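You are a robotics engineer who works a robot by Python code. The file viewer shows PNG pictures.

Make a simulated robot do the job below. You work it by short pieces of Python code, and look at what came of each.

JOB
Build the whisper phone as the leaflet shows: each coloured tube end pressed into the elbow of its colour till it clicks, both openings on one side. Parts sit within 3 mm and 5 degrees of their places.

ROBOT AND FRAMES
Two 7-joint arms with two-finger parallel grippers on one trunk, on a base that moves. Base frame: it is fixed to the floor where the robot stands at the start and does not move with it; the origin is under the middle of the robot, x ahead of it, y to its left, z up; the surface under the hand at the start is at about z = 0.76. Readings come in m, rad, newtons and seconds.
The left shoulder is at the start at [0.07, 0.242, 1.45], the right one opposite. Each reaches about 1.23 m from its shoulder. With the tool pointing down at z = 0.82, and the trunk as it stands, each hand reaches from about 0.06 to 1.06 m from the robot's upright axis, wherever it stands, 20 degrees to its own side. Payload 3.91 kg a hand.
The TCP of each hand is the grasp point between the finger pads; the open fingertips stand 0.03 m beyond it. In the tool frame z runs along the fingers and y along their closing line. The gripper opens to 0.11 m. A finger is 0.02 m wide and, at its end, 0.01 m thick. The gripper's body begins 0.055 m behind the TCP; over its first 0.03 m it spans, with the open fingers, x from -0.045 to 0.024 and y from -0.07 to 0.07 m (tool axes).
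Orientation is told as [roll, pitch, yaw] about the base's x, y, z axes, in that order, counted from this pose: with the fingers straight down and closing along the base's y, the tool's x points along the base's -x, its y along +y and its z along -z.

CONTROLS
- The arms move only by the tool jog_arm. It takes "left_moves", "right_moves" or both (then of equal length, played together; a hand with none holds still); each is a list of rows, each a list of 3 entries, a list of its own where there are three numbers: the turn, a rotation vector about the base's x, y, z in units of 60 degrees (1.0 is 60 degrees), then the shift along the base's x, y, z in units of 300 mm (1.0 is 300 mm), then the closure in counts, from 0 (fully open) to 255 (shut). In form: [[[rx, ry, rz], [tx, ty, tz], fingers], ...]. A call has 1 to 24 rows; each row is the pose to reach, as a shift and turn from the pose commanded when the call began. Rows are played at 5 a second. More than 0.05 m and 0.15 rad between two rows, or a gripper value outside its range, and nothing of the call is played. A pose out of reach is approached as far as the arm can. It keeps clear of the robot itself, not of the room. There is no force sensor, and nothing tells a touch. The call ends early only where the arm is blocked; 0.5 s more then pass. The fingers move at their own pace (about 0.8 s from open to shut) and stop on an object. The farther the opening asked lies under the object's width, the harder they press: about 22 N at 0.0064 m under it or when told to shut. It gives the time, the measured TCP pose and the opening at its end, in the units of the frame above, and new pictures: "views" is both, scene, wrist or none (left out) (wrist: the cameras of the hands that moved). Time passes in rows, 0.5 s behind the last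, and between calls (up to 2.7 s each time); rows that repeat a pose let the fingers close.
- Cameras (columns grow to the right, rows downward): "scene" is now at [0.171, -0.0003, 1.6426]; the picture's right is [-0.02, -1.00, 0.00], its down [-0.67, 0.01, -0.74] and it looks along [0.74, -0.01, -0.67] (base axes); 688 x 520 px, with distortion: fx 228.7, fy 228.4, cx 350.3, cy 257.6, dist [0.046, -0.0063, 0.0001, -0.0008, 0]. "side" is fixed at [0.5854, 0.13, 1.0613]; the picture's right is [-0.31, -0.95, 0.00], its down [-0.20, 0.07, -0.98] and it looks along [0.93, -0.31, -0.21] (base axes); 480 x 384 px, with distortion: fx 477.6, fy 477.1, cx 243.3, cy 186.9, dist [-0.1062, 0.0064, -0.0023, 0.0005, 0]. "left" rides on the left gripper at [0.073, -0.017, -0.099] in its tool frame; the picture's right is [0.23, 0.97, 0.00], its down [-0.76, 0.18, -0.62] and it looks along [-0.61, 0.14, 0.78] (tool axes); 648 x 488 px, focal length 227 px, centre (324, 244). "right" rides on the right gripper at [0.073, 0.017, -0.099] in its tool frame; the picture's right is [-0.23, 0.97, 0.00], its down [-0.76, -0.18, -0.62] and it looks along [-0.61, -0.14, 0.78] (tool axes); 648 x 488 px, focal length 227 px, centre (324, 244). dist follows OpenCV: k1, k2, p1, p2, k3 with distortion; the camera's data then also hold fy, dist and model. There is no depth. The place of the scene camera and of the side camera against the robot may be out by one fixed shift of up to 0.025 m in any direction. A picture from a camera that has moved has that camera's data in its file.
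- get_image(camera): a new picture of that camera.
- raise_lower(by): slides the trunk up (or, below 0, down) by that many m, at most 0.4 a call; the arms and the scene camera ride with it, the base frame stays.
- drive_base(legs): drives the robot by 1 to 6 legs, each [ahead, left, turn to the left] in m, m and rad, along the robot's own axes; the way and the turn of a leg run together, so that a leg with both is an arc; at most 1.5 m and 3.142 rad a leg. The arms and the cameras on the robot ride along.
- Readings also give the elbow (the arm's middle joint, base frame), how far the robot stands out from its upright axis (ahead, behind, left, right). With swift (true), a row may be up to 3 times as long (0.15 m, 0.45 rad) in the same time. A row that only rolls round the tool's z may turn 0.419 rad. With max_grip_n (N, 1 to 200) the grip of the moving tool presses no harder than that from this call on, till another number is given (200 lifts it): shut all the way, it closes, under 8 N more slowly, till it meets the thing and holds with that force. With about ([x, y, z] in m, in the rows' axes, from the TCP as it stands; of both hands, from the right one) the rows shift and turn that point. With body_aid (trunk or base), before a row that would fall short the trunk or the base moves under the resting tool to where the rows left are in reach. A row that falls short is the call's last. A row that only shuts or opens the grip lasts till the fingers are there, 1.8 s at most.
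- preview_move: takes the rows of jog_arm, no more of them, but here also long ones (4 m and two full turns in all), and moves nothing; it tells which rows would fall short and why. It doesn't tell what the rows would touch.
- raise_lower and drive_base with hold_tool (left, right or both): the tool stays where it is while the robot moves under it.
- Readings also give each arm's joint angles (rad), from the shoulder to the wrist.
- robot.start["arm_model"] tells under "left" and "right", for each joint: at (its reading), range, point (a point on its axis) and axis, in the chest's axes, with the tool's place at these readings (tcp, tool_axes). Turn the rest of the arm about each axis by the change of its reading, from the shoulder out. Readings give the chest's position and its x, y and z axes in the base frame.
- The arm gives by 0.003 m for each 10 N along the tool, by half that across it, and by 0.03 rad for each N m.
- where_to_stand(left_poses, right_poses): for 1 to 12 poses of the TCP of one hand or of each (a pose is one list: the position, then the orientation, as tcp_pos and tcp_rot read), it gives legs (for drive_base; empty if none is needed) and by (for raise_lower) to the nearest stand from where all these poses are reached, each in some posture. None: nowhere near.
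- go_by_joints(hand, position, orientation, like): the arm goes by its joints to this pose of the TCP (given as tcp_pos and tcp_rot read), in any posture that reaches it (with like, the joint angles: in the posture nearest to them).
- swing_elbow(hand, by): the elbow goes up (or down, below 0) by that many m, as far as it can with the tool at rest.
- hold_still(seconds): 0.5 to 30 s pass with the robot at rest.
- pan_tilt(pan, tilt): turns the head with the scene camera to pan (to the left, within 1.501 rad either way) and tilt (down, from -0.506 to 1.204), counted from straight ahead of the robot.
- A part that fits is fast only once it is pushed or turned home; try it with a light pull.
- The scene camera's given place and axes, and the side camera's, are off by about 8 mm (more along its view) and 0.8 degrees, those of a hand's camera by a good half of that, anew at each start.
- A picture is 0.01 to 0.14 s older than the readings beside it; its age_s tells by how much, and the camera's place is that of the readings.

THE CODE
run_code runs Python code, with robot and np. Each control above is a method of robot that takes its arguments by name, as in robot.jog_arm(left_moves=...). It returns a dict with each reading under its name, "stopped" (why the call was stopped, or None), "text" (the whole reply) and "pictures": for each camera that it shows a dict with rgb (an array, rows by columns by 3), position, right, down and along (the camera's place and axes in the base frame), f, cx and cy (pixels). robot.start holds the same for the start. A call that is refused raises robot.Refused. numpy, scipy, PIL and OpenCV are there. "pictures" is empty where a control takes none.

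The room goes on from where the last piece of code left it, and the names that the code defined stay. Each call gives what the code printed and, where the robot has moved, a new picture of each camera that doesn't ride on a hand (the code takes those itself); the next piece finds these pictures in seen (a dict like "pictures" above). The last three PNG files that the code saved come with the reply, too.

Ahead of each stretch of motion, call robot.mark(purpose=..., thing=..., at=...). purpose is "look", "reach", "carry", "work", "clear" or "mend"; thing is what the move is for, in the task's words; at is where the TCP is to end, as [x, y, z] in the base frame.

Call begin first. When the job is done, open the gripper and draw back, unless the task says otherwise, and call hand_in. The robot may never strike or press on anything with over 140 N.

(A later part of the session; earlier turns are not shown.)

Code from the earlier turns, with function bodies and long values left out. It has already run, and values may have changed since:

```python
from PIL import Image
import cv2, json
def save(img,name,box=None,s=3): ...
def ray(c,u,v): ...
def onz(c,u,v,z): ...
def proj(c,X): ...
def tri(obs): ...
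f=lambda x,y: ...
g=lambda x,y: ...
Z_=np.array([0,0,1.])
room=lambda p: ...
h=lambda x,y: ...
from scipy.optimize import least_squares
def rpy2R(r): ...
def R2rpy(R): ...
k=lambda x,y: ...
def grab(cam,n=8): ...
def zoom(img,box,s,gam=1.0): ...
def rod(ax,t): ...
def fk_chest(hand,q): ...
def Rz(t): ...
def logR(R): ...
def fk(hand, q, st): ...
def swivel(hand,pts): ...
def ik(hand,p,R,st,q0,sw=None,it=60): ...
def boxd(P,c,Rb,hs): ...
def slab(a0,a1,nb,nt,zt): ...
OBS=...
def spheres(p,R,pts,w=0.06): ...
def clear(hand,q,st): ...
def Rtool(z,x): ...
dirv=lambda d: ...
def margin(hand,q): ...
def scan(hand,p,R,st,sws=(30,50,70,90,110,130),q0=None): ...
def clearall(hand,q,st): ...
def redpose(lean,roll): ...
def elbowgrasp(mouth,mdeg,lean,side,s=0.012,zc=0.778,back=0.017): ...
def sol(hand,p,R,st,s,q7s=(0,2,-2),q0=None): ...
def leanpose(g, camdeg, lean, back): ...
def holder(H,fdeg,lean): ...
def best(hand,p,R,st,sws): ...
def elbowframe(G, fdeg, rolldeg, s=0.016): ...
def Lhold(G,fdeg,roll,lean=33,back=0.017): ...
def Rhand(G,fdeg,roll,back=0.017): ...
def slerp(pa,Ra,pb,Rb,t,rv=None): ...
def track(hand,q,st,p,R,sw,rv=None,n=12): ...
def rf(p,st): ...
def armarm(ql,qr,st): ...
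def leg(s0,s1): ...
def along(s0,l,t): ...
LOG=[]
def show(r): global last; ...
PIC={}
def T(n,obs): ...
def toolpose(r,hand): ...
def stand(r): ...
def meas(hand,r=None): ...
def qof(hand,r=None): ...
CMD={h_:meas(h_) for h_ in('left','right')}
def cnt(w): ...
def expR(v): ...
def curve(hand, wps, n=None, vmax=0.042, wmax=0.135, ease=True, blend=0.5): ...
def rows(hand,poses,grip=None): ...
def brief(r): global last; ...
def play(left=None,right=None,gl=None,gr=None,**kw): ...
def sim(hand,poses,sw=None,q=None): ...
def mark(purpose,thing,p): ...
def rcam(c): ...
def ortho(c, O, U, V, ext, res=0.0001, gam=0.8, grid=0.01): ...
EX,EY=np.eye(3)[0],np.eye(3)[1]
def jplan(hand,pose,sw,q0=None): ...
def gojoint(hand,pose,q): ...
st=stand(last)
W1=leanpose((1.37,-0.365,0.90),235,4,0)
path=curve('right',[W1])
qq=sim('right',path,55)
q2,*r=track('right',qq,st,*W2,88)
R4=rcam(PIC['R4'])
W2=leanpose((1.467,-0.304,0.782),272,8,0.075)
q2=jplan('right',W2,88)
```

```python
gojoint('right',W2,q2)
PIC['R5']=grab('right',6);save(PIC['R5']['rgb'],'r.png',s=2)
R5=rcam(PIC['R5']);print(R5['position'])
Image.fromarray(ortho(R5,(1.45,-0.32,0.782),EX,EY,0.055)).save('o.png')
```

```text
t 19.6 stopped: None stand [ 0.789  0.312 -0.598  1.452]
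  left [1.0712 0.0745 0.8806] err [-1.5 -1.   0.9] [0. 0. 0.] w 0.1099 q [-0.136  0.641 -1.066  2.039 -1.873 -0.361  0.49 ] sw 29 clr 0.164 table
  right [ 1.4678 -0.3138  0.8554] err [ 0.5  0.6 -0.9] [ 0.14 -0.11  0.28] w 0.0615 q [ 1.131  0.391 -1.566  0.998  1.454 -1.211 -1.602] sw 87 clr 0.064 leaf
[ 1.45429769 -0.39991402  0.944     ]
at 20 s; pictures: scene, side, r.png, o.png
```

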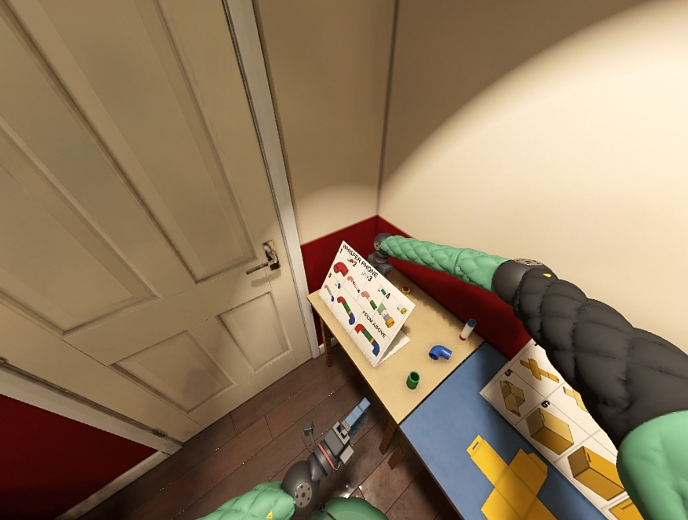

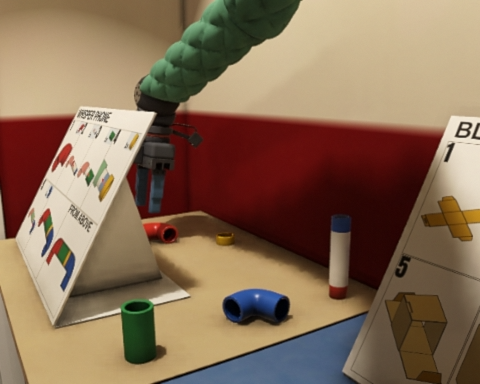

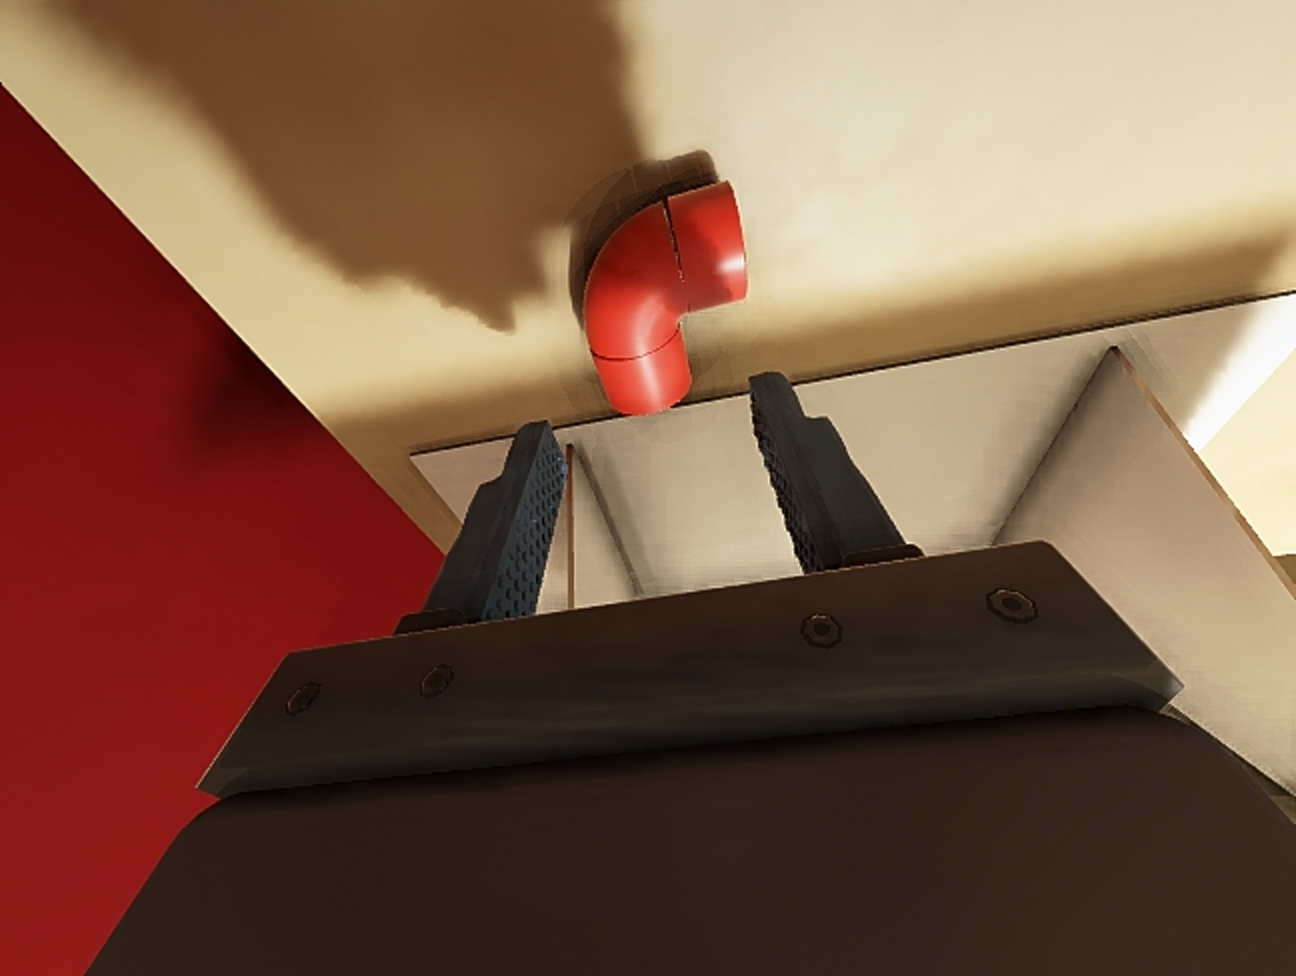

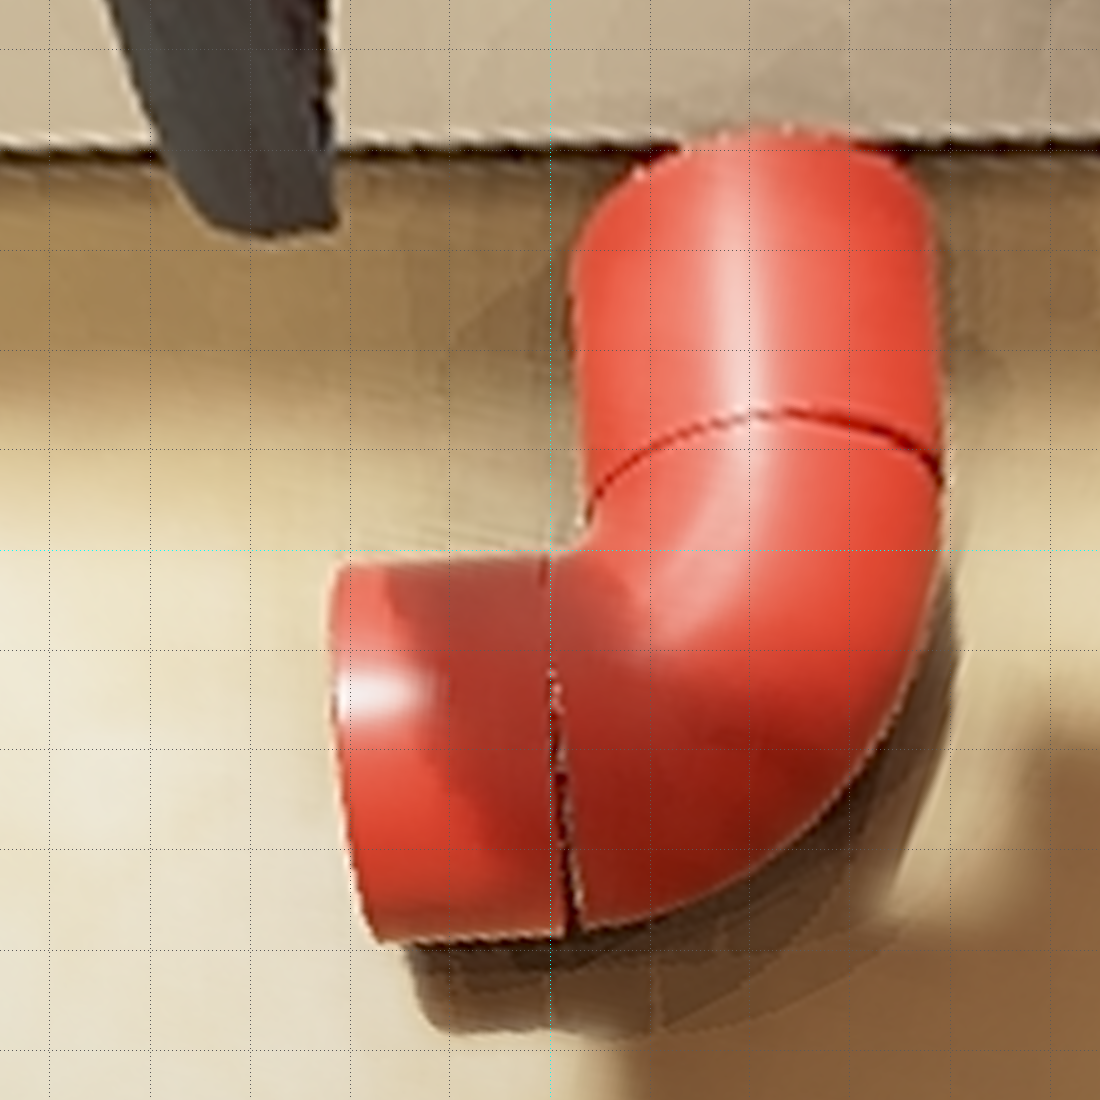

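```python
def tiles(items,half=14,s=12,gam=0.6,cols=4):
    T_=[]
    for c,u,v in items:
        u0,v0=int(round(u)),int(round(v));im=c.get('f32',c['rgb']).astype(np.float32)
        im=cv2.copyMakeBorder(im,half,half,half,half,cv2.BORDER_CONSTANT)[v0:v0+2*half+1,u0:u0+2*half+1]
        z=cv2.resize(im,None,fx=s,fy=s,interpolation=cv2.INTER_CUBIC);z=(255*np.clip(z/255,0,1)**gam).astype(np.uint8).copy()
        x,y=int((u-u0+half+.5)*s),int((v-v0+half+.5)*s)
        cv2.drawMarker(z,(x,y),(0,255,0),cv2.MARKER_CROSS,14,1);cv2.putText(z,'%.1f,%.1f'%(u,v),(3,14),0,0.5,(255,0,255),1)
        z[0]=255;z[:,0]=255;T_.append(z)
    while len(T_)%cols: T_.append(np.zeros_like(T_[0]))
    return np.vstack([np.hstack(T_[i:i+cols]) for i in range(0,len(T_),cols)])
it=[(PIC['R1'],*h(833,358)),(PIC['R1'],*h(833,417)),(PIC['R2'],*h(477,437)),(PIC['R2'],*h(502,481)),
(PIC['R3'],*h(750,377)),(PIC['R3'],*h(752,427)),(PIC['R3'],*h(547,421)),(PIC['R3'],*h(567,468)),
(PIC['L1'],*h(478,366)),(PIC['L1'],*h(479,420)),(PIC['L1'],*h(824,440)),(PIC['L1'],*h(800,483))]
Image.fromarray(tiles(it)).save('t.png')
it=[(PIC['R2'],*h(647,526)),(PIC['R3'],*h(795,337)),(PIC['R4'],*h(1144,92)),(PIC['L2'],*h(522,121)),
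(PIC['R4'],*h(549,585)),(PIC['R5'],*h(409,453)),(PIC['R4'],*h(946,281)),(PIC['R5'],*h(1113,347)),
(PIC['R4'],*h(622,541)),(PIC['R5'],*h(570,444)),(PIC['R2'],*h(315,583)),(PIC['R3'],*h(272,68))]
Image.fromarray(tiles(it,gam=0.9)).save('t2.png')
```

```text
at 20 s; pictures: t.png, t2.png
```

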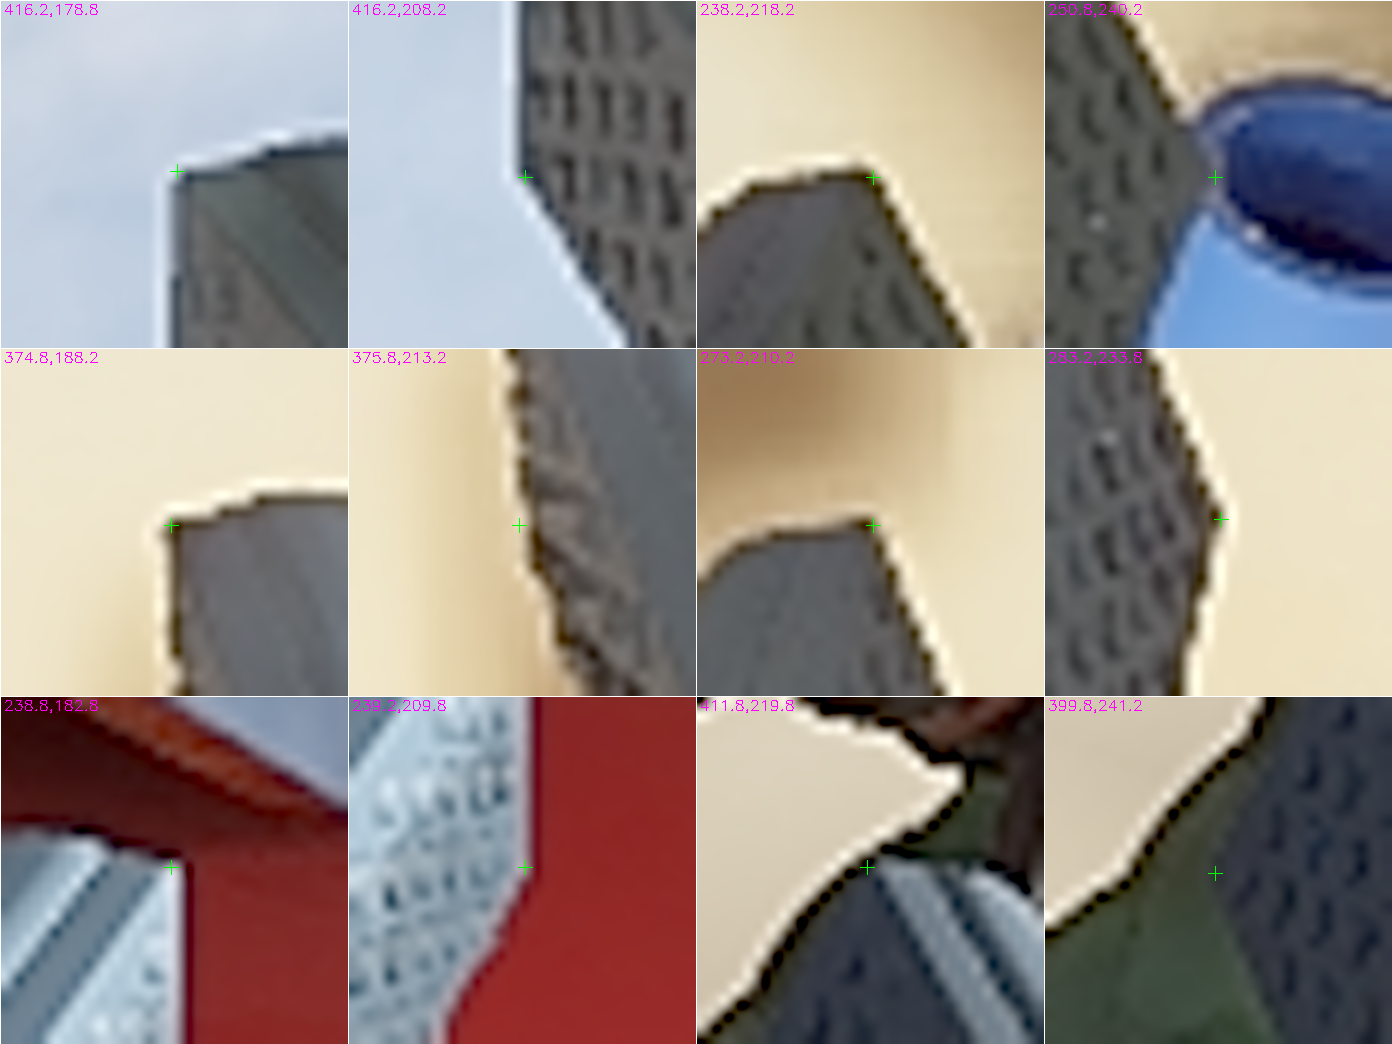

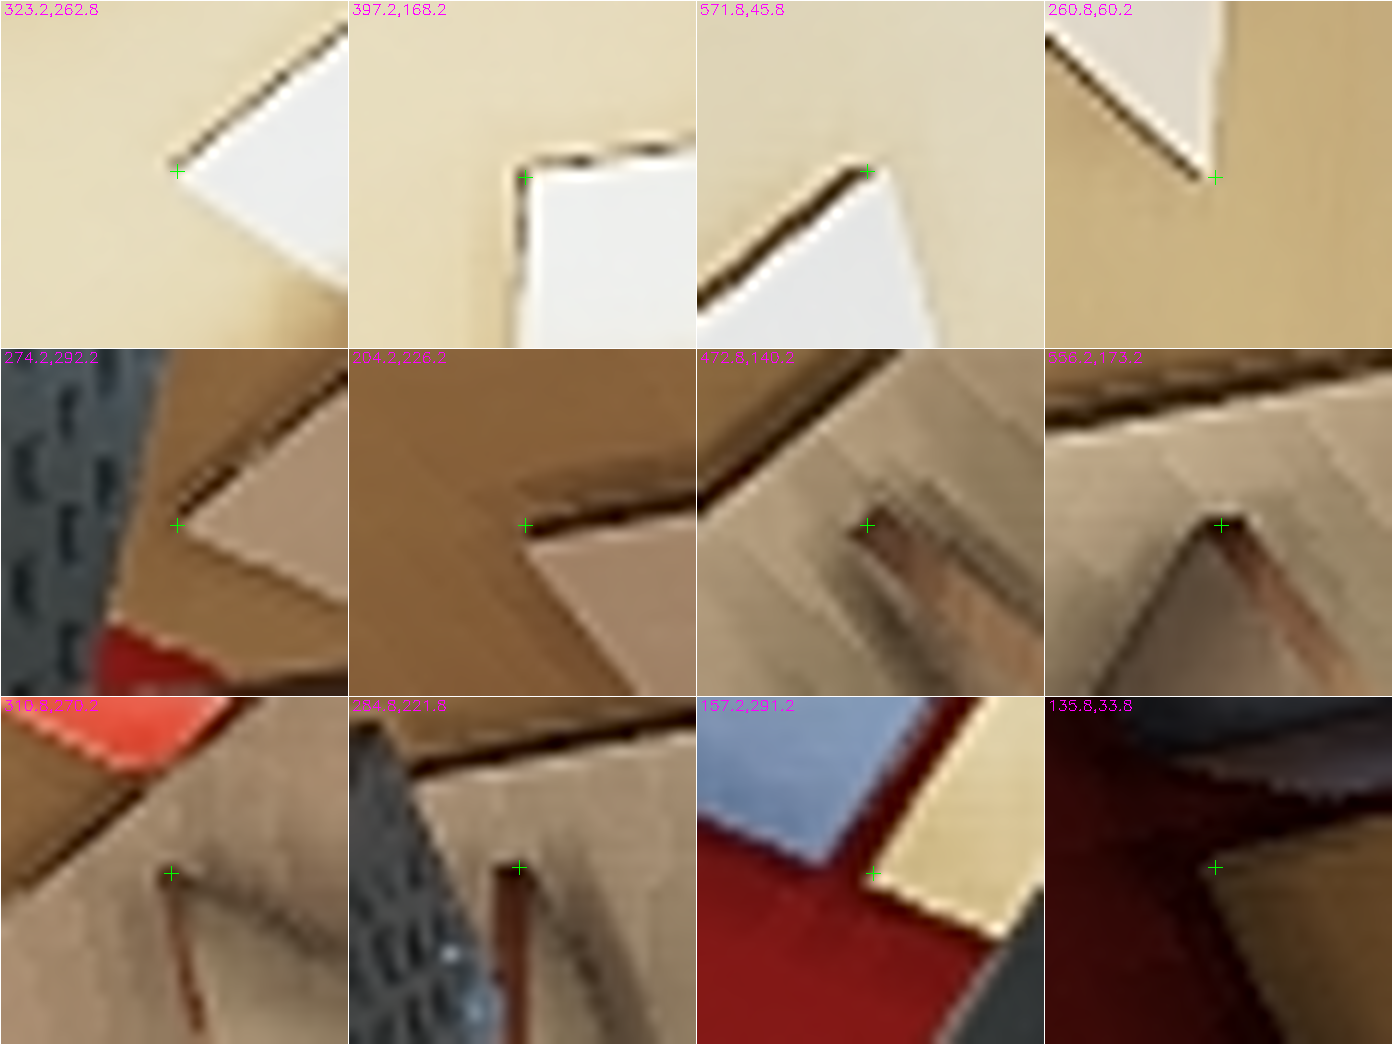

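```python
def orth(M):
    U,_,Vt=np.linalg.svd(M);return U@Vt
NOM={'right':(np.array([0.073,0.017,-0.099]),orth(np.array([[-0.2275,0.9738,0],[-0.762,-0.178,-0.6225],[-0.606,-0.1416,0.7827]]).T)),
     'left':(np.array([0.073,-0.017,-0.099]),orth(np.array([[0.2275,0.9738,0],[-0.762,0.178,-0.6225],[-0.606,0.1416,0.7827]]).T))}
def camR(c): return orth(np.c_[c['right'],c['down'],c['along']])
def tool_from_cam(c,hand):  # c in room frame
    R=camR(c)@NOM[hand][1].T;return c['position']-R@NOM[hand][0],R
VIEW={'R2':('right',LOG[1]),'L2':('left',LOG[1]),'R3':('right',LOG[2]),'R4':('right',LOG[3]),'R5':('right',LOG[4]),'R1':('right',LOG[0]),'L1':('left',LOG[0])}
for k_,(hd,r) in VIEW.items():
    p,R=tool_from_cam(rcam(PIC[k_]),hd);pm,Rm=meas(hd,r);print(k_,np.round(p,4),np.round((p-pm)*1e3,1),np.round(np.degrees(logR(R@Rm.T)),2))
def pcam(Xc): return np.array([227.3*Xc[0]/Xc[2]+323.5,227.3*Xc[1]/Xc[2]+243.5])
FING={'right':[(0.1098,1,1,415.8,179.2),(0.1098,1,-1,415.6,208.4),(0.1098,-1,1,238.2,217.5),(0.1098,-1,-1,250.8,240.0),(0.0615,1,1,374.4,188.0),(0.0615,1,-1,376.8,216.5),(0.0615,-1,1,273.2,209.8),(0.0615,-1,-1,283.2,233.8)],
'left':[(0.1099,-1,1,239.9,182.2),(0.1099,-1,-1,239.8,210.0),(0.1099,1,1,411.8,219.3),(0.1099,1,-1,400.0,241.2)]}
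SCR={'right':[h(303,697),h(436,680),h(821,630),h(1011,605)],'left':[h(337,601),h(511,624),h(870,672),h(996,688)]}
ST_={'plate1':[('R2',323.0,262.8),('R3',397.4,167.8),('R4',572.6,45.2),('L2',260.4,60.8)],'plate2':[('R4',274.4,292.4),('R5',204.0,227.2)],
'g1':[('R4',472.4,139.7),('R5',556.2,172.8)],'g2':[('R4',310.6,270.0),('R5',284.4,221.8)],'tc':[('R2',156.4,291.8),('R3',134.8,33.8)],
'green':[('R2',*h(631,347)),('L2',*h(559,315))],'blue':[('R2',*h(524,482)),('L2',*h(534,259))],'yel':[('R3',*h(603,578)),('R4',*h(503,206))],'tube':[('R3',*h(326,218)),('L2',*h(637,281))]}
VK=['R2','L2','R3','R4','R5']
TP={}
for k_ in VK:
    hd,r=VIEW[k_];p,R=tool_from_cam(rcam(PIC[k_]),hd);pm,Rm=meas(hd,r);TP[k_]=((p+pm)/2,orth(R+Rm))
X0={n:tri([(rcam(PIC[v]),u,w) for v,u,w in o])[0] for n,o in ST_.items()}
def unpack(x):
    M={hd:(NOM[hd][0]+x[i*6:i*6+3],NOM[hd][1]@expR(x[i*6+3:i*6+6])) for i,hd in enumerate(('right','left'))}
    return M,x[12:15],x[15:19],x[19:19+6*len(VK)].reshape(-1,6),x[19+6*len(VK):].reshape(-1,3)
def resid(x):
    M,fg,sc,dv,X=unpack(x);r=[]
    for i in range(2): r+=list(x[i*6:i*6+3]/0.003)+list(x[i*6+3:i*6+6]/0.006)
    r+=[(fg[0]-0.0105)/0.001,(fg[1]-0.03)/0.001,fg[2]/0.001]
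    for hd in M:
        c,Rc=M[hd]
        for w,sy,sx,u,v in FING[hd]: r+=list((pcam(Rc.T@(np.array([sx*fg[0],sy*(w/2+fg[2]),fg[1]])-c))-[u,v])/0.5)
        for y,uv in zip((-sc[3],-sc[2],sc[2],sc[3]),SCR[hd]): r+=list((pcam(Rc.T@(np.array([sc[0],y,sc[1]])-c))-uv)/0.7)
    for d in dv: r+=list(d[:3]/0.0008)+list(d[3:]/0.002)
    for Xi,(n,o) in zip(X,ST_.items()):
        for v,u,w in o:
            hd=VIEW[v][0];d=dv[VK.index(v)];p,R=TP[v];p=p+d[:3];R=expR(d[3:])@R;c,Rc=M[hd]
            r+=list((pcam(Rc.T@(R.T@(Xi-p)-c))-[u,w])/(0.4 if n[0] in'pg' and n!='green' else 0.8))
    r+=[(X[0,2]-X[j,2])/0.0005 for j in(1,2,3)]+[(X[0,2]-0.002-X[4,2])/0.001]
    return np.array(r)
x0=np.r_[np.zeros(12),0.0105,0.03,0,0.022,-0.055,0.025,0.05,np.zeros(6*len(VK)),np.ravel(list(X0.values()))]
so=least_squares(resid,x0,x_scale=1e-3);M,fg,sc,dv,X=unpack(so.x);sd=np.sqrt(np.diag(np.linalg.inv(so.jac.T@so.jac)))
print('rms',np.sqrt(np.mean(so.fun**2)),np.round(so.x[:12]*1e3,2),np.round(sd[:12]*1e3,2),fg,sc,np.round(dv*1e3,1),sep='\n')
for n,Xi in zip(ST_,X): print(n,np.round(Xi,4))
MOUNT=M
```

```text
R2 [ 1.0726 -0.1446  0.9195] [-0.1  1.6 -0. ] [ 0.07 -0.09 -0.03]
L2 [1.073  0.0752 0.879 ] [ 0.3 -0.3 -0.7] [-0.08 -0.02 -0.14]
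R3 [ 1.1376 -0.3581  0.9507] [-0.9  0.8 -0.1] [ 0.19  0.01 -0.07]
R4 [ 1.3675 -0.364   0.901 ] [-1.9  1.4 -1.2] [0.12 0.11 0.09]
R5 [ 1.4683 -0.3129  0.8565] [0.5 0.9 1.1] [ 0.11 -0.   -0.21]
R1 [ 0.435  -0.3235  0.919 ] [-1.5  1.2  0.9] [ 0.03 -0.11 -0.02]
L1 [ 0.3546 -0.1186  0.8812] [ 1.3 -0.6  0.5] [ 0.02  0.05 -0.09]
rms
0.38625053003246246
[ 0.6  -0.82  2.49 -1.89 -2.02  0.6   2.6  -2.85 -0.32 -0.88 -1.54 -0.64]
[0.59 0.36 0.9  2.62 2.13 1.57 0.61 0.47 0.89 2.58 2.8  1.81]
[0.00973359 0.02931936 0.00102058]
[ 0.02250149 -0.06437966  0.02560857  0.04664516]
[[-0.1 -0.4 -0.2  0.1  0.4 -0.4]
 [-0.3  0.2 -0.1  0.1 -0.2 -0.7]
 [ 0.4  0.4  0.4  0.6 -0.3 -0. ]
 [ 0.2  0.1  0.1  0.1 -0.5  0.1]
 [-0.1 -0.2 -0.2 -0.2 -0.   0.2]]
plate1 [ 1.1816 -0.2695  0.7618]
plate2 [ 1.6028 -0.2655  0.7618]
g1 [ 1.2655 -0.2582  0.7618]
g2 [ 1.5189 -0.2549  0.7618]
tc [ 1.0172 -0.518   0.7599]
green [ 1.0668 -0.1525  0.8215]
blue [ 1.0853 -0.2834  0.7783]
yel [ 1.3774 -0.4353  0.7741]
tube [ 1.0716 -0.4531  0.8798]
at 20 s; pictures: none, as the robot has not moved
```

```python
from scipy.ndimage import map_coordinates
def toolcam(c,hand):   # camera in the tool frame
    cc,Rc=MOUNT[hand];return dict(f32=c['f32'],rgb=c['rgb'],position=cc,right=Rc[:,0],down=Rc[:,1],along=Rc[:,2],f=227.3,cx=323.5,cy=243.5)
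def movecam(c,p,R):
    d=dict(c);d['position']=p+R@c['position']
    for k_ in('right','down','along'): d[k_]=R@c[k_]
    return d
def estpose(c,hand,r=None):
    p,R=tool_from_cam(rcam(c),hand);pm,Rm=meas(hand,r);return (p+pm)/2,orth(R+Rm)
def look(name,hand,n=6):
    c=grab(hand,n);PIC[name]=c;TP[name]=estpose(c,hand);return movecam(toolcam(c,hand),*TP[name])
def unit(v): v=np.array(v,float);return v/np.linalg.norm(v,axis=-1,keepdims=True)
def canal(C,Tn,r,eye,side):
    v=eye-C;v=v-Tn*np.sum(v*Tn,1)[:,None];D=np.linalg.norm(v,axis=1)[:,None];e1=v/D;e2=np.cross(Tn,e1)
    return C+r*(r/D*e1+side*np.sqrt(np.maximum(1-(r/D)**2,0))*e2)
def cyl(p,ax,t0,t1,r,eye,n=12,sides=(1,-1)):
    C=p+np.linspace(t0,t1,n)[:,None]*ax;return [canal(C,np.tile(ax,(n,1)),r,eye,s) for s in sides]
def circ(p,ax,r,eye,a0=-180,a1=180,n=24):  # angle 0 is toward the eye
    v=eye-p;e1=unit(v-ax*(v@ax));e2=np.cross(ax,e1);a=np.radians(np.linspace(a0,a1,n))[:,None]
    return [p+r*(np.cos(a)*e1+np.sin(a)*e2)]
def elbow_curves(O,m,f_,eye,r,Rb,Lm,Lf,ends=True):
    a=np.linspace(0.08,np.pi/2-0.08,16)[:,None];C=O+Rb*(m+f_)-Rb*(np.sin(a)*m+np.cos(a)*f_);Tn=-np.cos(a)*m+np.sin(a)*f_
    S=[canal(C,Tn,r,eye,s) for s in(1,-1)];cc=O+Rb*(m+f_)
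    S=[max(S,key=lambda x:np.linalg.norm(x-cc,axis=1).mean())]
    S+=cyl(O,m,Rb+0.003,Lm-0.002,r,eye,10)+cyl(O,f_,Rb+0.003,Lf-0.002,r,eye,10)
    if ends: S+=circ(O+Lm*m,m,r,eye,-65,65,12)+circ(O+Lf*f_,f_,r,eye,-65,65,12)
    return S
def edges(c,curves,rad,mask=None,minG=6):
    out=[];im=c['f32'];ts=np.arange(-rad-1,rad+1.01,0.1)
    for cv_ in curves:
        uv=proj(c,cv_);tg=unit(np.gradient(uv,axis=0));nr=np.c_[-tg[:,1],tg[:,0]];E=np.zeros_like(uv);ok=np.zeros(len(uv),bool)
        for i in range(len(uv)):
            if not(3<uv[i,0]<im.shape[1]-4 and 3<uv[i,1]<im.shape[0]-4): continue
            if mask is not None and mask[int(uv[i,1]+.5),int(uv[i,0]+.5)]: continue
            Pp=uv[i]+ts[:,None,None]*nr[i]+np.array([-1,0,1])[None,:,None]*tg[i]
            pr=np.stack([map_coordinates(im[...,k_],[Pp[...,1],Pp[...,0]],order=1).mean(1) for k_ in range(3)],1)
            gd=np.linalg.norm(pr[12:]-pr[:-12],axis=1);tt=ts[6:-6];w_=gd*np.exp(-0.5*(tt/(1.3*rad))**2);j=np.argmax(w_)
            if gd[j]<minG or j<2 or j>len(gd)-3: continue
            lo,hi=max(0,j-7),min(len(gd),j+8);ww=np.maximum(gd[lo:hi]-0.6*gd[j],0)
            E[i]=uv[i]+nr[i]*(ww@tt[lo:hi])/ww.sum();ok[i]=True
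        out.append((E,nr,ok))
    return out
def fit(views,x0,prior=None,rads=(4,2.5,1.5,1.5),sig=0.35):
    # views: list of (cam, fn(x,eye)->curves, mask)
    x=np.array(x0,float);xp=x.copy()
    for rad in rads:
        ED=[edges(c,fn(x,c['position']),rad,mk) for c,fn,mk in views]
        def rs(x):
            r=[]
            for (c,fn,mk),ed in zip(views,ED):
                for cv_,(E,nr,ok) in zip(fn(x,c['position']),ed): r.append(np.sum((proj(c,cv_)-E)*nr,1)[ok]/sig)
            r=np.concatenate(r);r=np.sign(r)*np.sqrt(2*np.log1p(r*r/2))
            return r if prior is None else np.r_[r,(x-xp)/np.array(prior)]
        s=least_squares(rs,x,x_scale=1e-3,diff_step=None);x=s.x
    sd=np.sqrt(np.diag(np.linalg.pinv(s.jac.T@s.jac)));print('fit n',len(s.fun),'rms px',round(np.sqrt(np.mean(s.fun**2))*sig,2),'x(mm)',np.round(x*1e3,2),'sd',np.round(sd*1e3,2))
    return x,ED
def draw(c,curves,ed=None,s=None,pad=18,gam=0.7,size=900):
    U=np.concatenate([proj(c,k_) for k_ in curves]);H_,W_=c['rgb'].shape[:2]
    b=[int(max(0,U[:,0].min()-pad)),int(max(0,U[:,1].min()-pad)),int(min(W_,U[:,0].max()+pad)),int(min(H_,U[:,1].max()+pad))]
    s=s or max(1,int(size/max(b[2]-b[0],b[3]-b[1])));im=zoom(c['f32'],b,s,gam).copy()
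    cv=lambda uv:((uv-b[:2]+.5)*s-.5)
    for k_ in curves: cv2.polylines(im,[np.round(cv(proj(c,k_))).astype(np.int32)],False,(0,255,255),1,cv2.LINE_AA)
    if ed:
        for E,nr,ok in ed:
            for e in cv(E[ok]): cv2.circle(im,(int(round(e[0])),int(round(e[1]))),2,(255,0,255),-1)
    return im
def put(name,*ims):
    H_=max(i.shape[0] for i in ims);Image.fromarray(np.hstack([np.pad(i,((0,H_-i.shape[0]),(0,4),(0,0))) for i in ims])).save(name)
C5=movecam(toolcam(PIC['R5'],'right'),*TP['R5']);C4=movecam(toolcam(PIC['R4'],'right'),*TP['R4']);C3=movecam(toolcam(PIC['R3'],'right'),*TP['R3'])
def flat(hd):
    def fn(x,eye):
        m=dirv(np.degrees(x[2]));return elbow_curves(np.array([x[0],x[1],0.760+x[3]]),m,np.cross(m,Z_)*hd,eye,x[3],x[4],x[5],x[6])
    return fn
xr,ED=fit([(C5,flat(1),None)],[1.472,-0.341,np.radians(182),0.0178,0.021,0.041,0.047],prior=[.01,.01,.1,.002,.003,.004,.004],rads=(6,4,2.5,1.5))
xb,ED2=fit([(C3,flat(-1),None)],[1.098,-0.322,np.radians(108),0.0178,0.021,0.041,0.047],prior=[.01,.01,.1,.002,.003,.004,.004],rads=(5,3,2,1.5))
put('o.png',draw(C5,flat(1)(xr,C5['position']),ED[0],size=700),draw(C3,flat(-1)(xb,C3['position']),ED2[0],size=700))
print(np.degrees(xr[2]),np.degrees(xb[2]))
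```

```text
fit n 86 rms px 0.2 x(mm) [1473.71 -338.41 3204.81   17.92   23.07   42.19   48.01] sd [0.18 0.19 5.3  0.04 0.27 0.23 0.22]
fit n 85 rms px 0.25 x(mm) [1096.28 -324.53 1874.22   17.91   23.71   41.89   47.61] sd [0.13 0.22 4.86 0.06 0.39 0.2  0.19]
183.62197826377957 107.38485225367596
at 20 s; pictures: o.png
```

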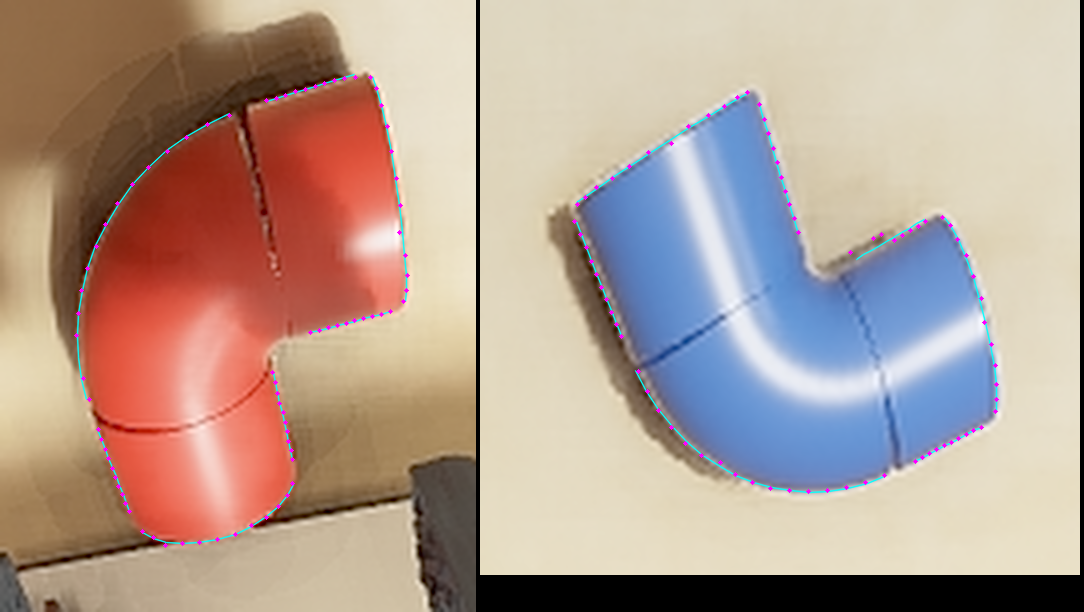

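```python
ER,RB,LM,LF=0.018,0.022,0.042,0.048
Or=np.array([xr[0],xr[1],0.778]);mdeg=np.degrees(xr[2]);fr=dirv(mdeg-90)
GR=leanpose(Or+0.037*fr,mdeg+90,8,0.017)
mid=(GR[0]-0.028*GR[1][:,2],GR[1])
path=curve('right',[mid,GR],vmax=0.016,blend=0.3);sim('right',path)
mark('reach','red elbow',GR[0])
play(right=path+[path[-1]],gr=[cnt(0.056)]*len(path)+[255])
C6=look('R6','right');save(C6['rgb'],'r.png',s=2)
```

```text
sim 6 rows; clr 0.041 strut2 margin 0.7 arm-arm 0.345 sw 87 [ 1.06  0.3  -1.57  0.82  1.46 -1.16 -1.71]
t 22.2 stopped: None stand [ 0.789  0.312 -0.598  1.452]
  left [1.0713 0.0745 0.8806] err [-1.3 -0.9  0.9] [0. 0. 0.] w 0.1099 q [-0.136  0.641 -1.066  2.037 -1.873 -0.361  0.49 ] sw 29 clr 0.164 table
  right [ 1.4729 -0.3026  0.7949] err [1.4 1.2 0.1] [ 0.19  0.07 -0.11] w 0.0351 q [ 1.068  0.316 -1.553  0.862  1.433 -1.166 -1.688] sw 86 clr 0.046 strut2
["right joints allow a turn about the tool's z of: [4.712, -1.222]"]
at 22 s; pictures: scene, side, r.png
```

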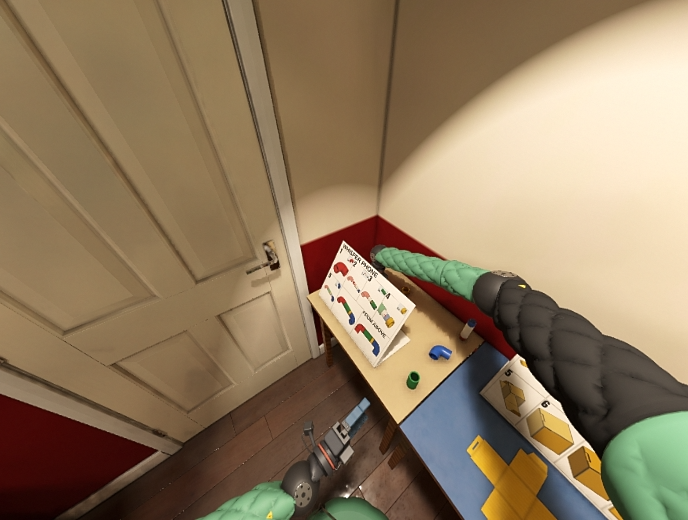

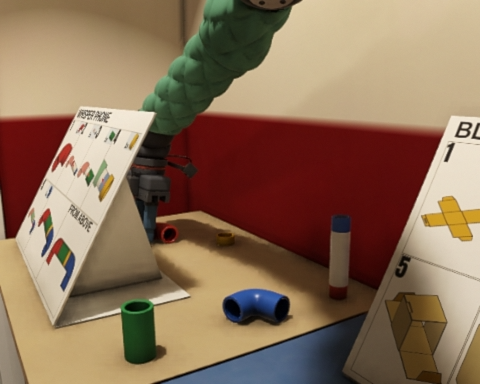

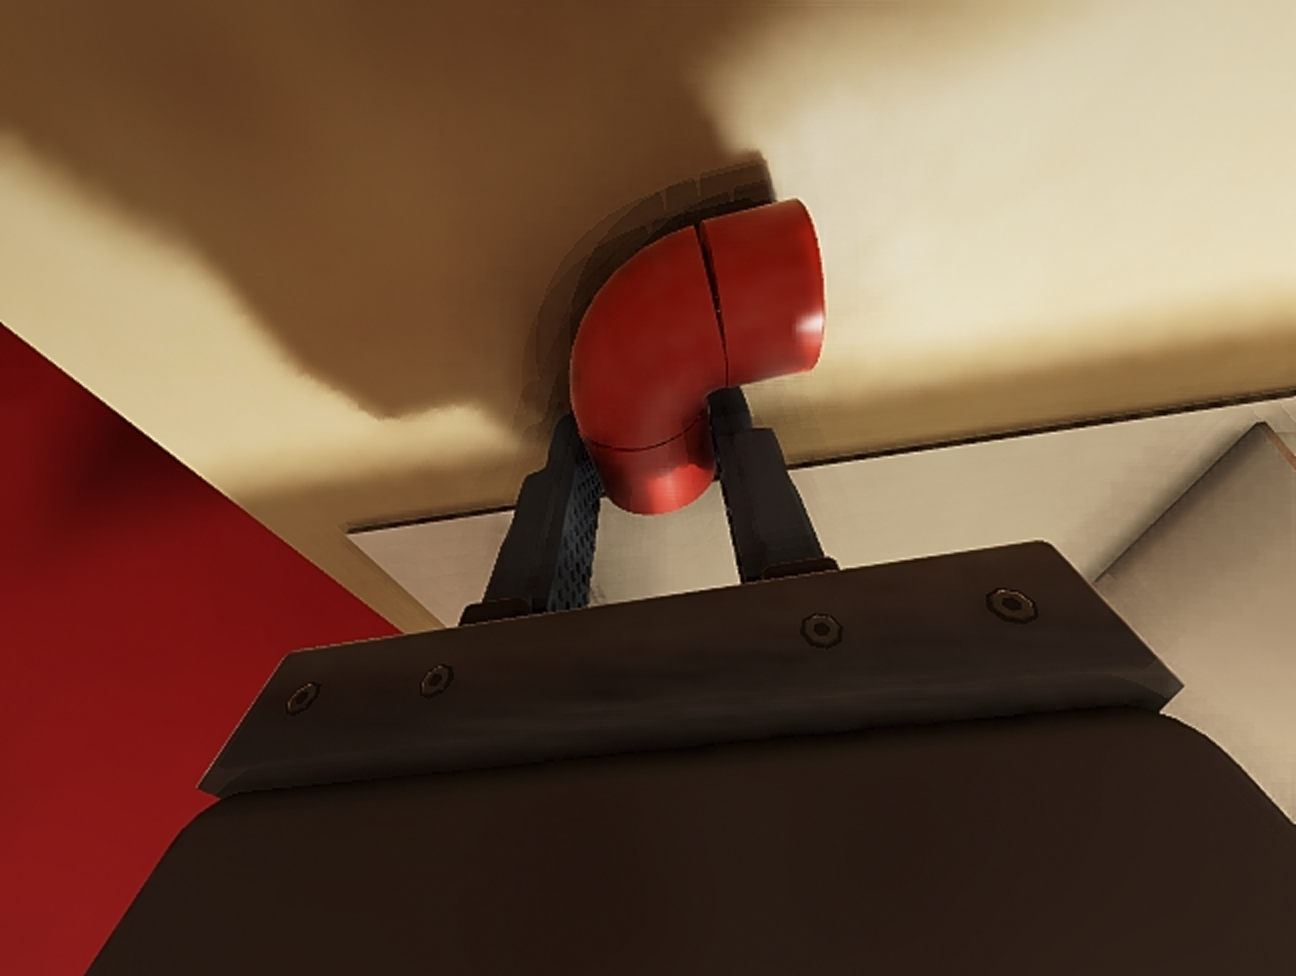

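```python
def elb6(O0,E0,ends=True):
    # E0 columns m,f,d ; x = shift(3), rot(3)
    def fn(x,eye):
        E=expR(x[3:6])@E0;return elbow_curves(O0+x[:3],E[:,0],E[:,1],eye,ER,RB+0.0008,LM,LF,ends)
    return fn
T6=toolcam(PIC['R6'],'right')
E0=GR[1].T@np.c_[dirv(mdeg),fr,-Z_];O0=GR[1].T@(Or-GR[0]);print(O0,np.round(E0,3))
x,ED=fit([(T6,elb6(O0,E0),None)],np.zeros(6),prior=[.003,.003,.001,.03,.03,.03])
put('o.png',draw(T6,elb6(O0,E0)(x,T6['position']),ED[0],size=700))
redR=(O0+x[:3],expR(x[3:6])@E0)
def Eframe(fdeg,roll):
    f_=dirv(fdeg);r=np.radians(roll);m=dirv(fdeg+90)*np.cos(r)+Z_*np.sin(r);return np.c_[m,f_,np.cross(m,f_)]
def tool_for(O,E,inhand):
    R=E@inhand[1].T;return O-R@inhand[0],R
SG=0.016 # left grasp: this far under the mouth
Gh=np.array([1.10,-0.055,0.885]);Eh=Eframe(-115,0);Oh=Gh-(LM-SG)*Eh[:,0]
RH=tool_for(Oh,Eh,redR);print(RH[0],RH[1])
def Lgrasp(O,E,lean=33,back=0.015):
    l=np.radians(lean);z=E[:,1]*np.cos(l)+E[:,0]*np.sin(l);return O+(LM-SG)*E[:,0]-back*z,Rtool(z,E[:,0])
LH=Lgrasp(Oh,Eh)
pa=curve('right',[leanpose((1.455,-0.325,0.85),268,8,0),leanpose((1.33,-0.368,0.915),228,4,0),leanpose((1.12,-0.355,0.935),180,0,0)],blend=0.5)
qa=sim('right',pa);sim('right',pa,75)
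sv=CMD['right'];CMD['right']=pa[-1]
pb=curve('right',[leanpose((1.03,-0.27,0.93),140,0,0),leanpose((1.035,-0.15,0.915),100,4,0),RH])
CMD['right']=sv
for sw in(None,85,70,55): qb=sim('right',pb,sw,q=qa)
ql=sim('left',curve('left',[LH]));print(armarm(ql,qb,stand(last)))
```

```text
[3.66399185e-02 1.19814739e-16 1.18505953e-02] [[-0.    -0.99   0.139]
 [ 1.    -0.     0.   ]
 [ 0.     0.139  0.99 ]]
fit n 86 rms px 0.27 x(mm) [ 1.27  0.56 -1.   25.46 26.15 10.65] sd [0.07 0.06 0.22 5.58 6.58 2.38]
[ 1.06098115 -0.07608928  0.90194448] [[ 0.40744857  0.91204533 -0.04646471]
 [ 0.89817325 -0.40941309 -0.16020527]
 [-0.16513773  0.02354205 -0.9859895 ]]
sim 15 rows; clr -0.002 wall margin 0.64 arm-arm 0.345 sw 94 [ 1.01  1.07 -1.52  1.87  1.17 -1.24  0.26]
sim 15 rows; clr 0.034 wall margin 0.52 arm-arm 0.345 sw 75 [ 0.54  0.97 -0.9   1.87  1.01 -1.49  0.13]
sim 17 rows; clr -0.001 wall margin 0.24 arm-arm 0.104 sw 72 [ 0.63  0.84 -1.4   2.23  0.68 -1.66  2.76]
sim 17 rows; clr 0.0 wall margin 0.09 arm-arm 0.104 sw 85 [ 0.92  0.84 -1.73  2.23  0.76 -1.52  2.91]
sim 17 rows; clr 0.002 wall margin 0.27 arm-arm 0.104 sw 70 [ 0.58  0.83 -1.35  2.23  0.66 -1.68  2.73]
sim 17 rows; clr 0.004 wall margin 0.19 arm-arm 0.104 sw 55 [ 0.29  0.74 -1.    2.23  0.52 -1.82  2.52]
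sim 5 rows; clr 0.071 table margin 0.5 arm-arm 0.327 sw 20 [-0.09  0.42 -0.95  1.91 -1.7  -0.17  0.31]
0.014
at 22 s; pictures: o.png
```

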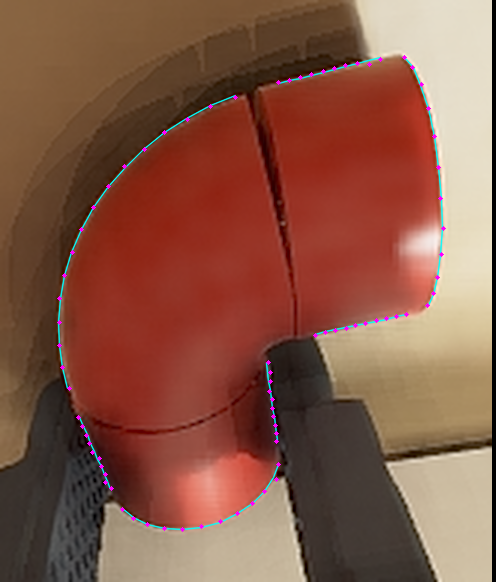

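```python
x,ED=fit([(T6,elb6(O0,E0),None)],np.zeros(6),prior=[.003,.003,.0005,.003,.003,.02])
redR=(O0+x[:3],expR(x[3:6])@E0);RH=tool_for(Oh,Eh,redR)
mark('carry','red elbow (to the left hand)',RH[0])
up=(GR[0]+[-0.006,-0.016,0.055],GR[1])
path=curve('right',[(GR[0]+[0,-0.003,0.02],GR[1]),up],vmax=0.022,blend=0.3)
play(right=path)
W1b=leanpose((1.36,-0.368,0.90),228,4,0)
q1=jplan('right',W1b,52)
```

```text
fit n 86 rms px 0.3 x(mm) [ 1.48  0.73 -0.29  2.21  1.62 16.73] sd [0.06 0.05 0.12 2.57 2.62 1.71]
t 23.5 stopped: None stand [ 0.789  0.312 -0.597  1.452]
  left [1.0713 0.0743 0.8806] err [-1.4 -1.1  0.9] [0. 0. 0.] w 0.1099 q [-0.136  0.641 -1.066  2.039 -1.873 -0.36   0.49 ] sw 29 clr 0.164 table
  right [ 1.4655 -0.3204  0.848 ] err [-0.  -0.6 -1.8] [ 0.3   0.08 -0.11] w 0.0351 q [ 1.122  0.386 -1.555  0.977  1.449 -1.215 -1.644] sw 87 clr 0.07 wall
["right joints allow a turn about the tool's z of: [4.712, -1.222]"]
[ 0.7   0.5  -0.79  1.33  0.85 -1.56 -0.92] [0.44, (0.051, 'wall')]
([1.467, -0.321, 0.864], 0.07, 'wall', 0.345)
([1.458, -0.309, 0.862], 0.063, 'leaf', 0.345)
([1.449, -0.302, 0.863], 0.057, 'leaf', 0.345)
([1.44, -0.301, 0.866], 0.055, 'leaf', 0.345)
([1.428, -0.305, 0.871], 0.056, 'leaf', 0.345)
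([1.415, -0.314, 0.877], 0.059, 'leaf', 0.345)
([1.4, -0.328, 0.884], 0.063, 'leaf', 0.345)
([1.382, -0.346, 0.891], 0.063, 'wall', 0.345)
([1.36, -0.368, 0.9], 0.051, 'wall', 0.345)
at 24 s; pictures: scene, side
```

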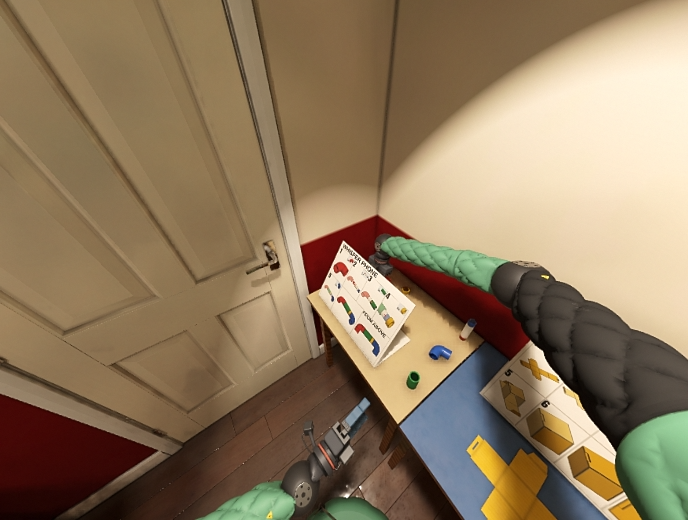

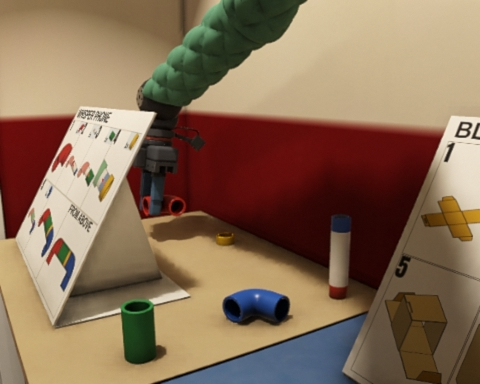

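```python
C7=look('R7','right')
gojoint('right',W1b,q1)
path=curve('right',[leanpose((1.10,-0.36,0.935),172,0,0),leanpose((1.03,-0.26,0.93),135,2,0),RH],vmax=0.046,wmax=0.142,blend=0.6)
for sw in(None,45,60,70): qb=sim('right',path,sw)
print(len(path));print(robot.preview_move(right_moves=rows('right',path))['text'])
```

```text
t 25.8 stopped: None stand [ 0.787  0.311 -0.598  1.451]
  left [1.071  0.0738 0.8804] err [-1.7 -1.7  0.7] [0. 0. 0.] w 0.1099 q [-0.136  0.641 -1.065  2.037 -1.871 -0.36   0.49 ] sw 29 clr 0.163 table
  right [ 1.3596 -0.3687  0.8993] err [-0.4 -0.7 -0.7] [-0.16  0.15  0.18] w 0.0351 q [ 0.705  0.508 -0.789  1.353  0.857 -1.567 -0.911] sw 52 clr 0.05 wall
sim 22 rows; clr 0.056 wall margin -0.0 arm-arm 0.109 sw 15 [-0.15  0.27 -0.4   2.22  0.06 -2.01  1.86]
sim 22 rows; clr 0.056 wall margin 0.11 arm-arm 0.108 sw 45 [ 0.14  0.65 -0.8   2.22  0.46 -1.89  2.37]
sim 22 rows; clr 0.056 wall margin 0.24 arm-arm 0.108 sw 60 [ 0.38  0.78 -1.1   2.22  0.61 -1.77  2.58]
sim 22 rows; clr 0.056 wall margin 0.29 arm-arm 0.108 sw 70 [ 0.58  0.83 -1.33  2.22  0.7  -1.67  2.71]
22
every row is in reach
at 26 s; pictures: scene, side
```

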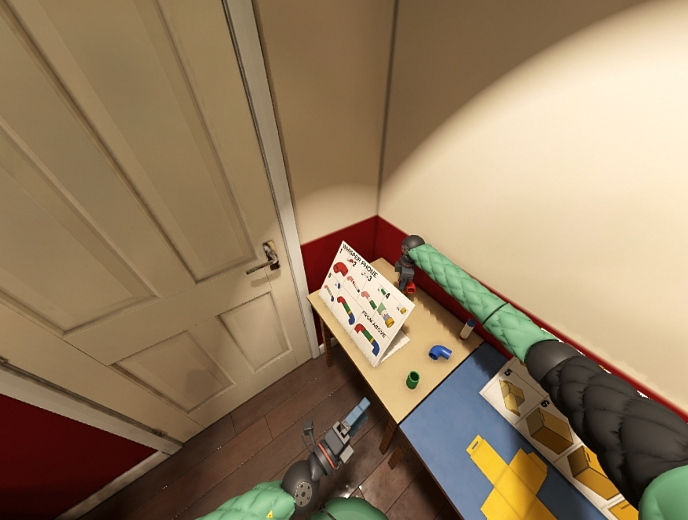

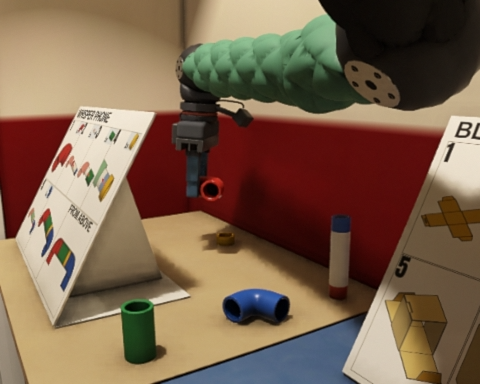

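```python
PIC['D7']=grab('side',6);TP['D7']=meas('right')
play(right=path)
C8=look('R8','right');CL8=look('L8','left');PIC['D8']=grab('side',6)
save(C8['rgb'],'r.png',s=2);save(CL8['rgb'],'l.png',s=2)
```

```text
t 30.7 stopped: None stand [ 0.784  0.315 -0.598  1.449]
  left [1.071  0.0739 0.8805] err [-1.7 -1.6  0.8] [0. 0. 0.] w 0.1099 q [-0.134  0.639 -1.061  2.035 -1.864 -0.354  0.489] sw 29 clr 0.164 table
  right [ 1.0603 -0.0775  0.9034] err [-0.8 -0.9  1.6] [-0.08  0.34  0.08] w 0.0351 q [-0.082  0.393 -0.499  2.238  0.182 -2.014  2.012] sw 24 clr 0.089 leaf
["right joints allow a turn about the tool's z of: [1.047, -6.283]"]
at 31 s; pictures: scene, side, r.png, l.png
```

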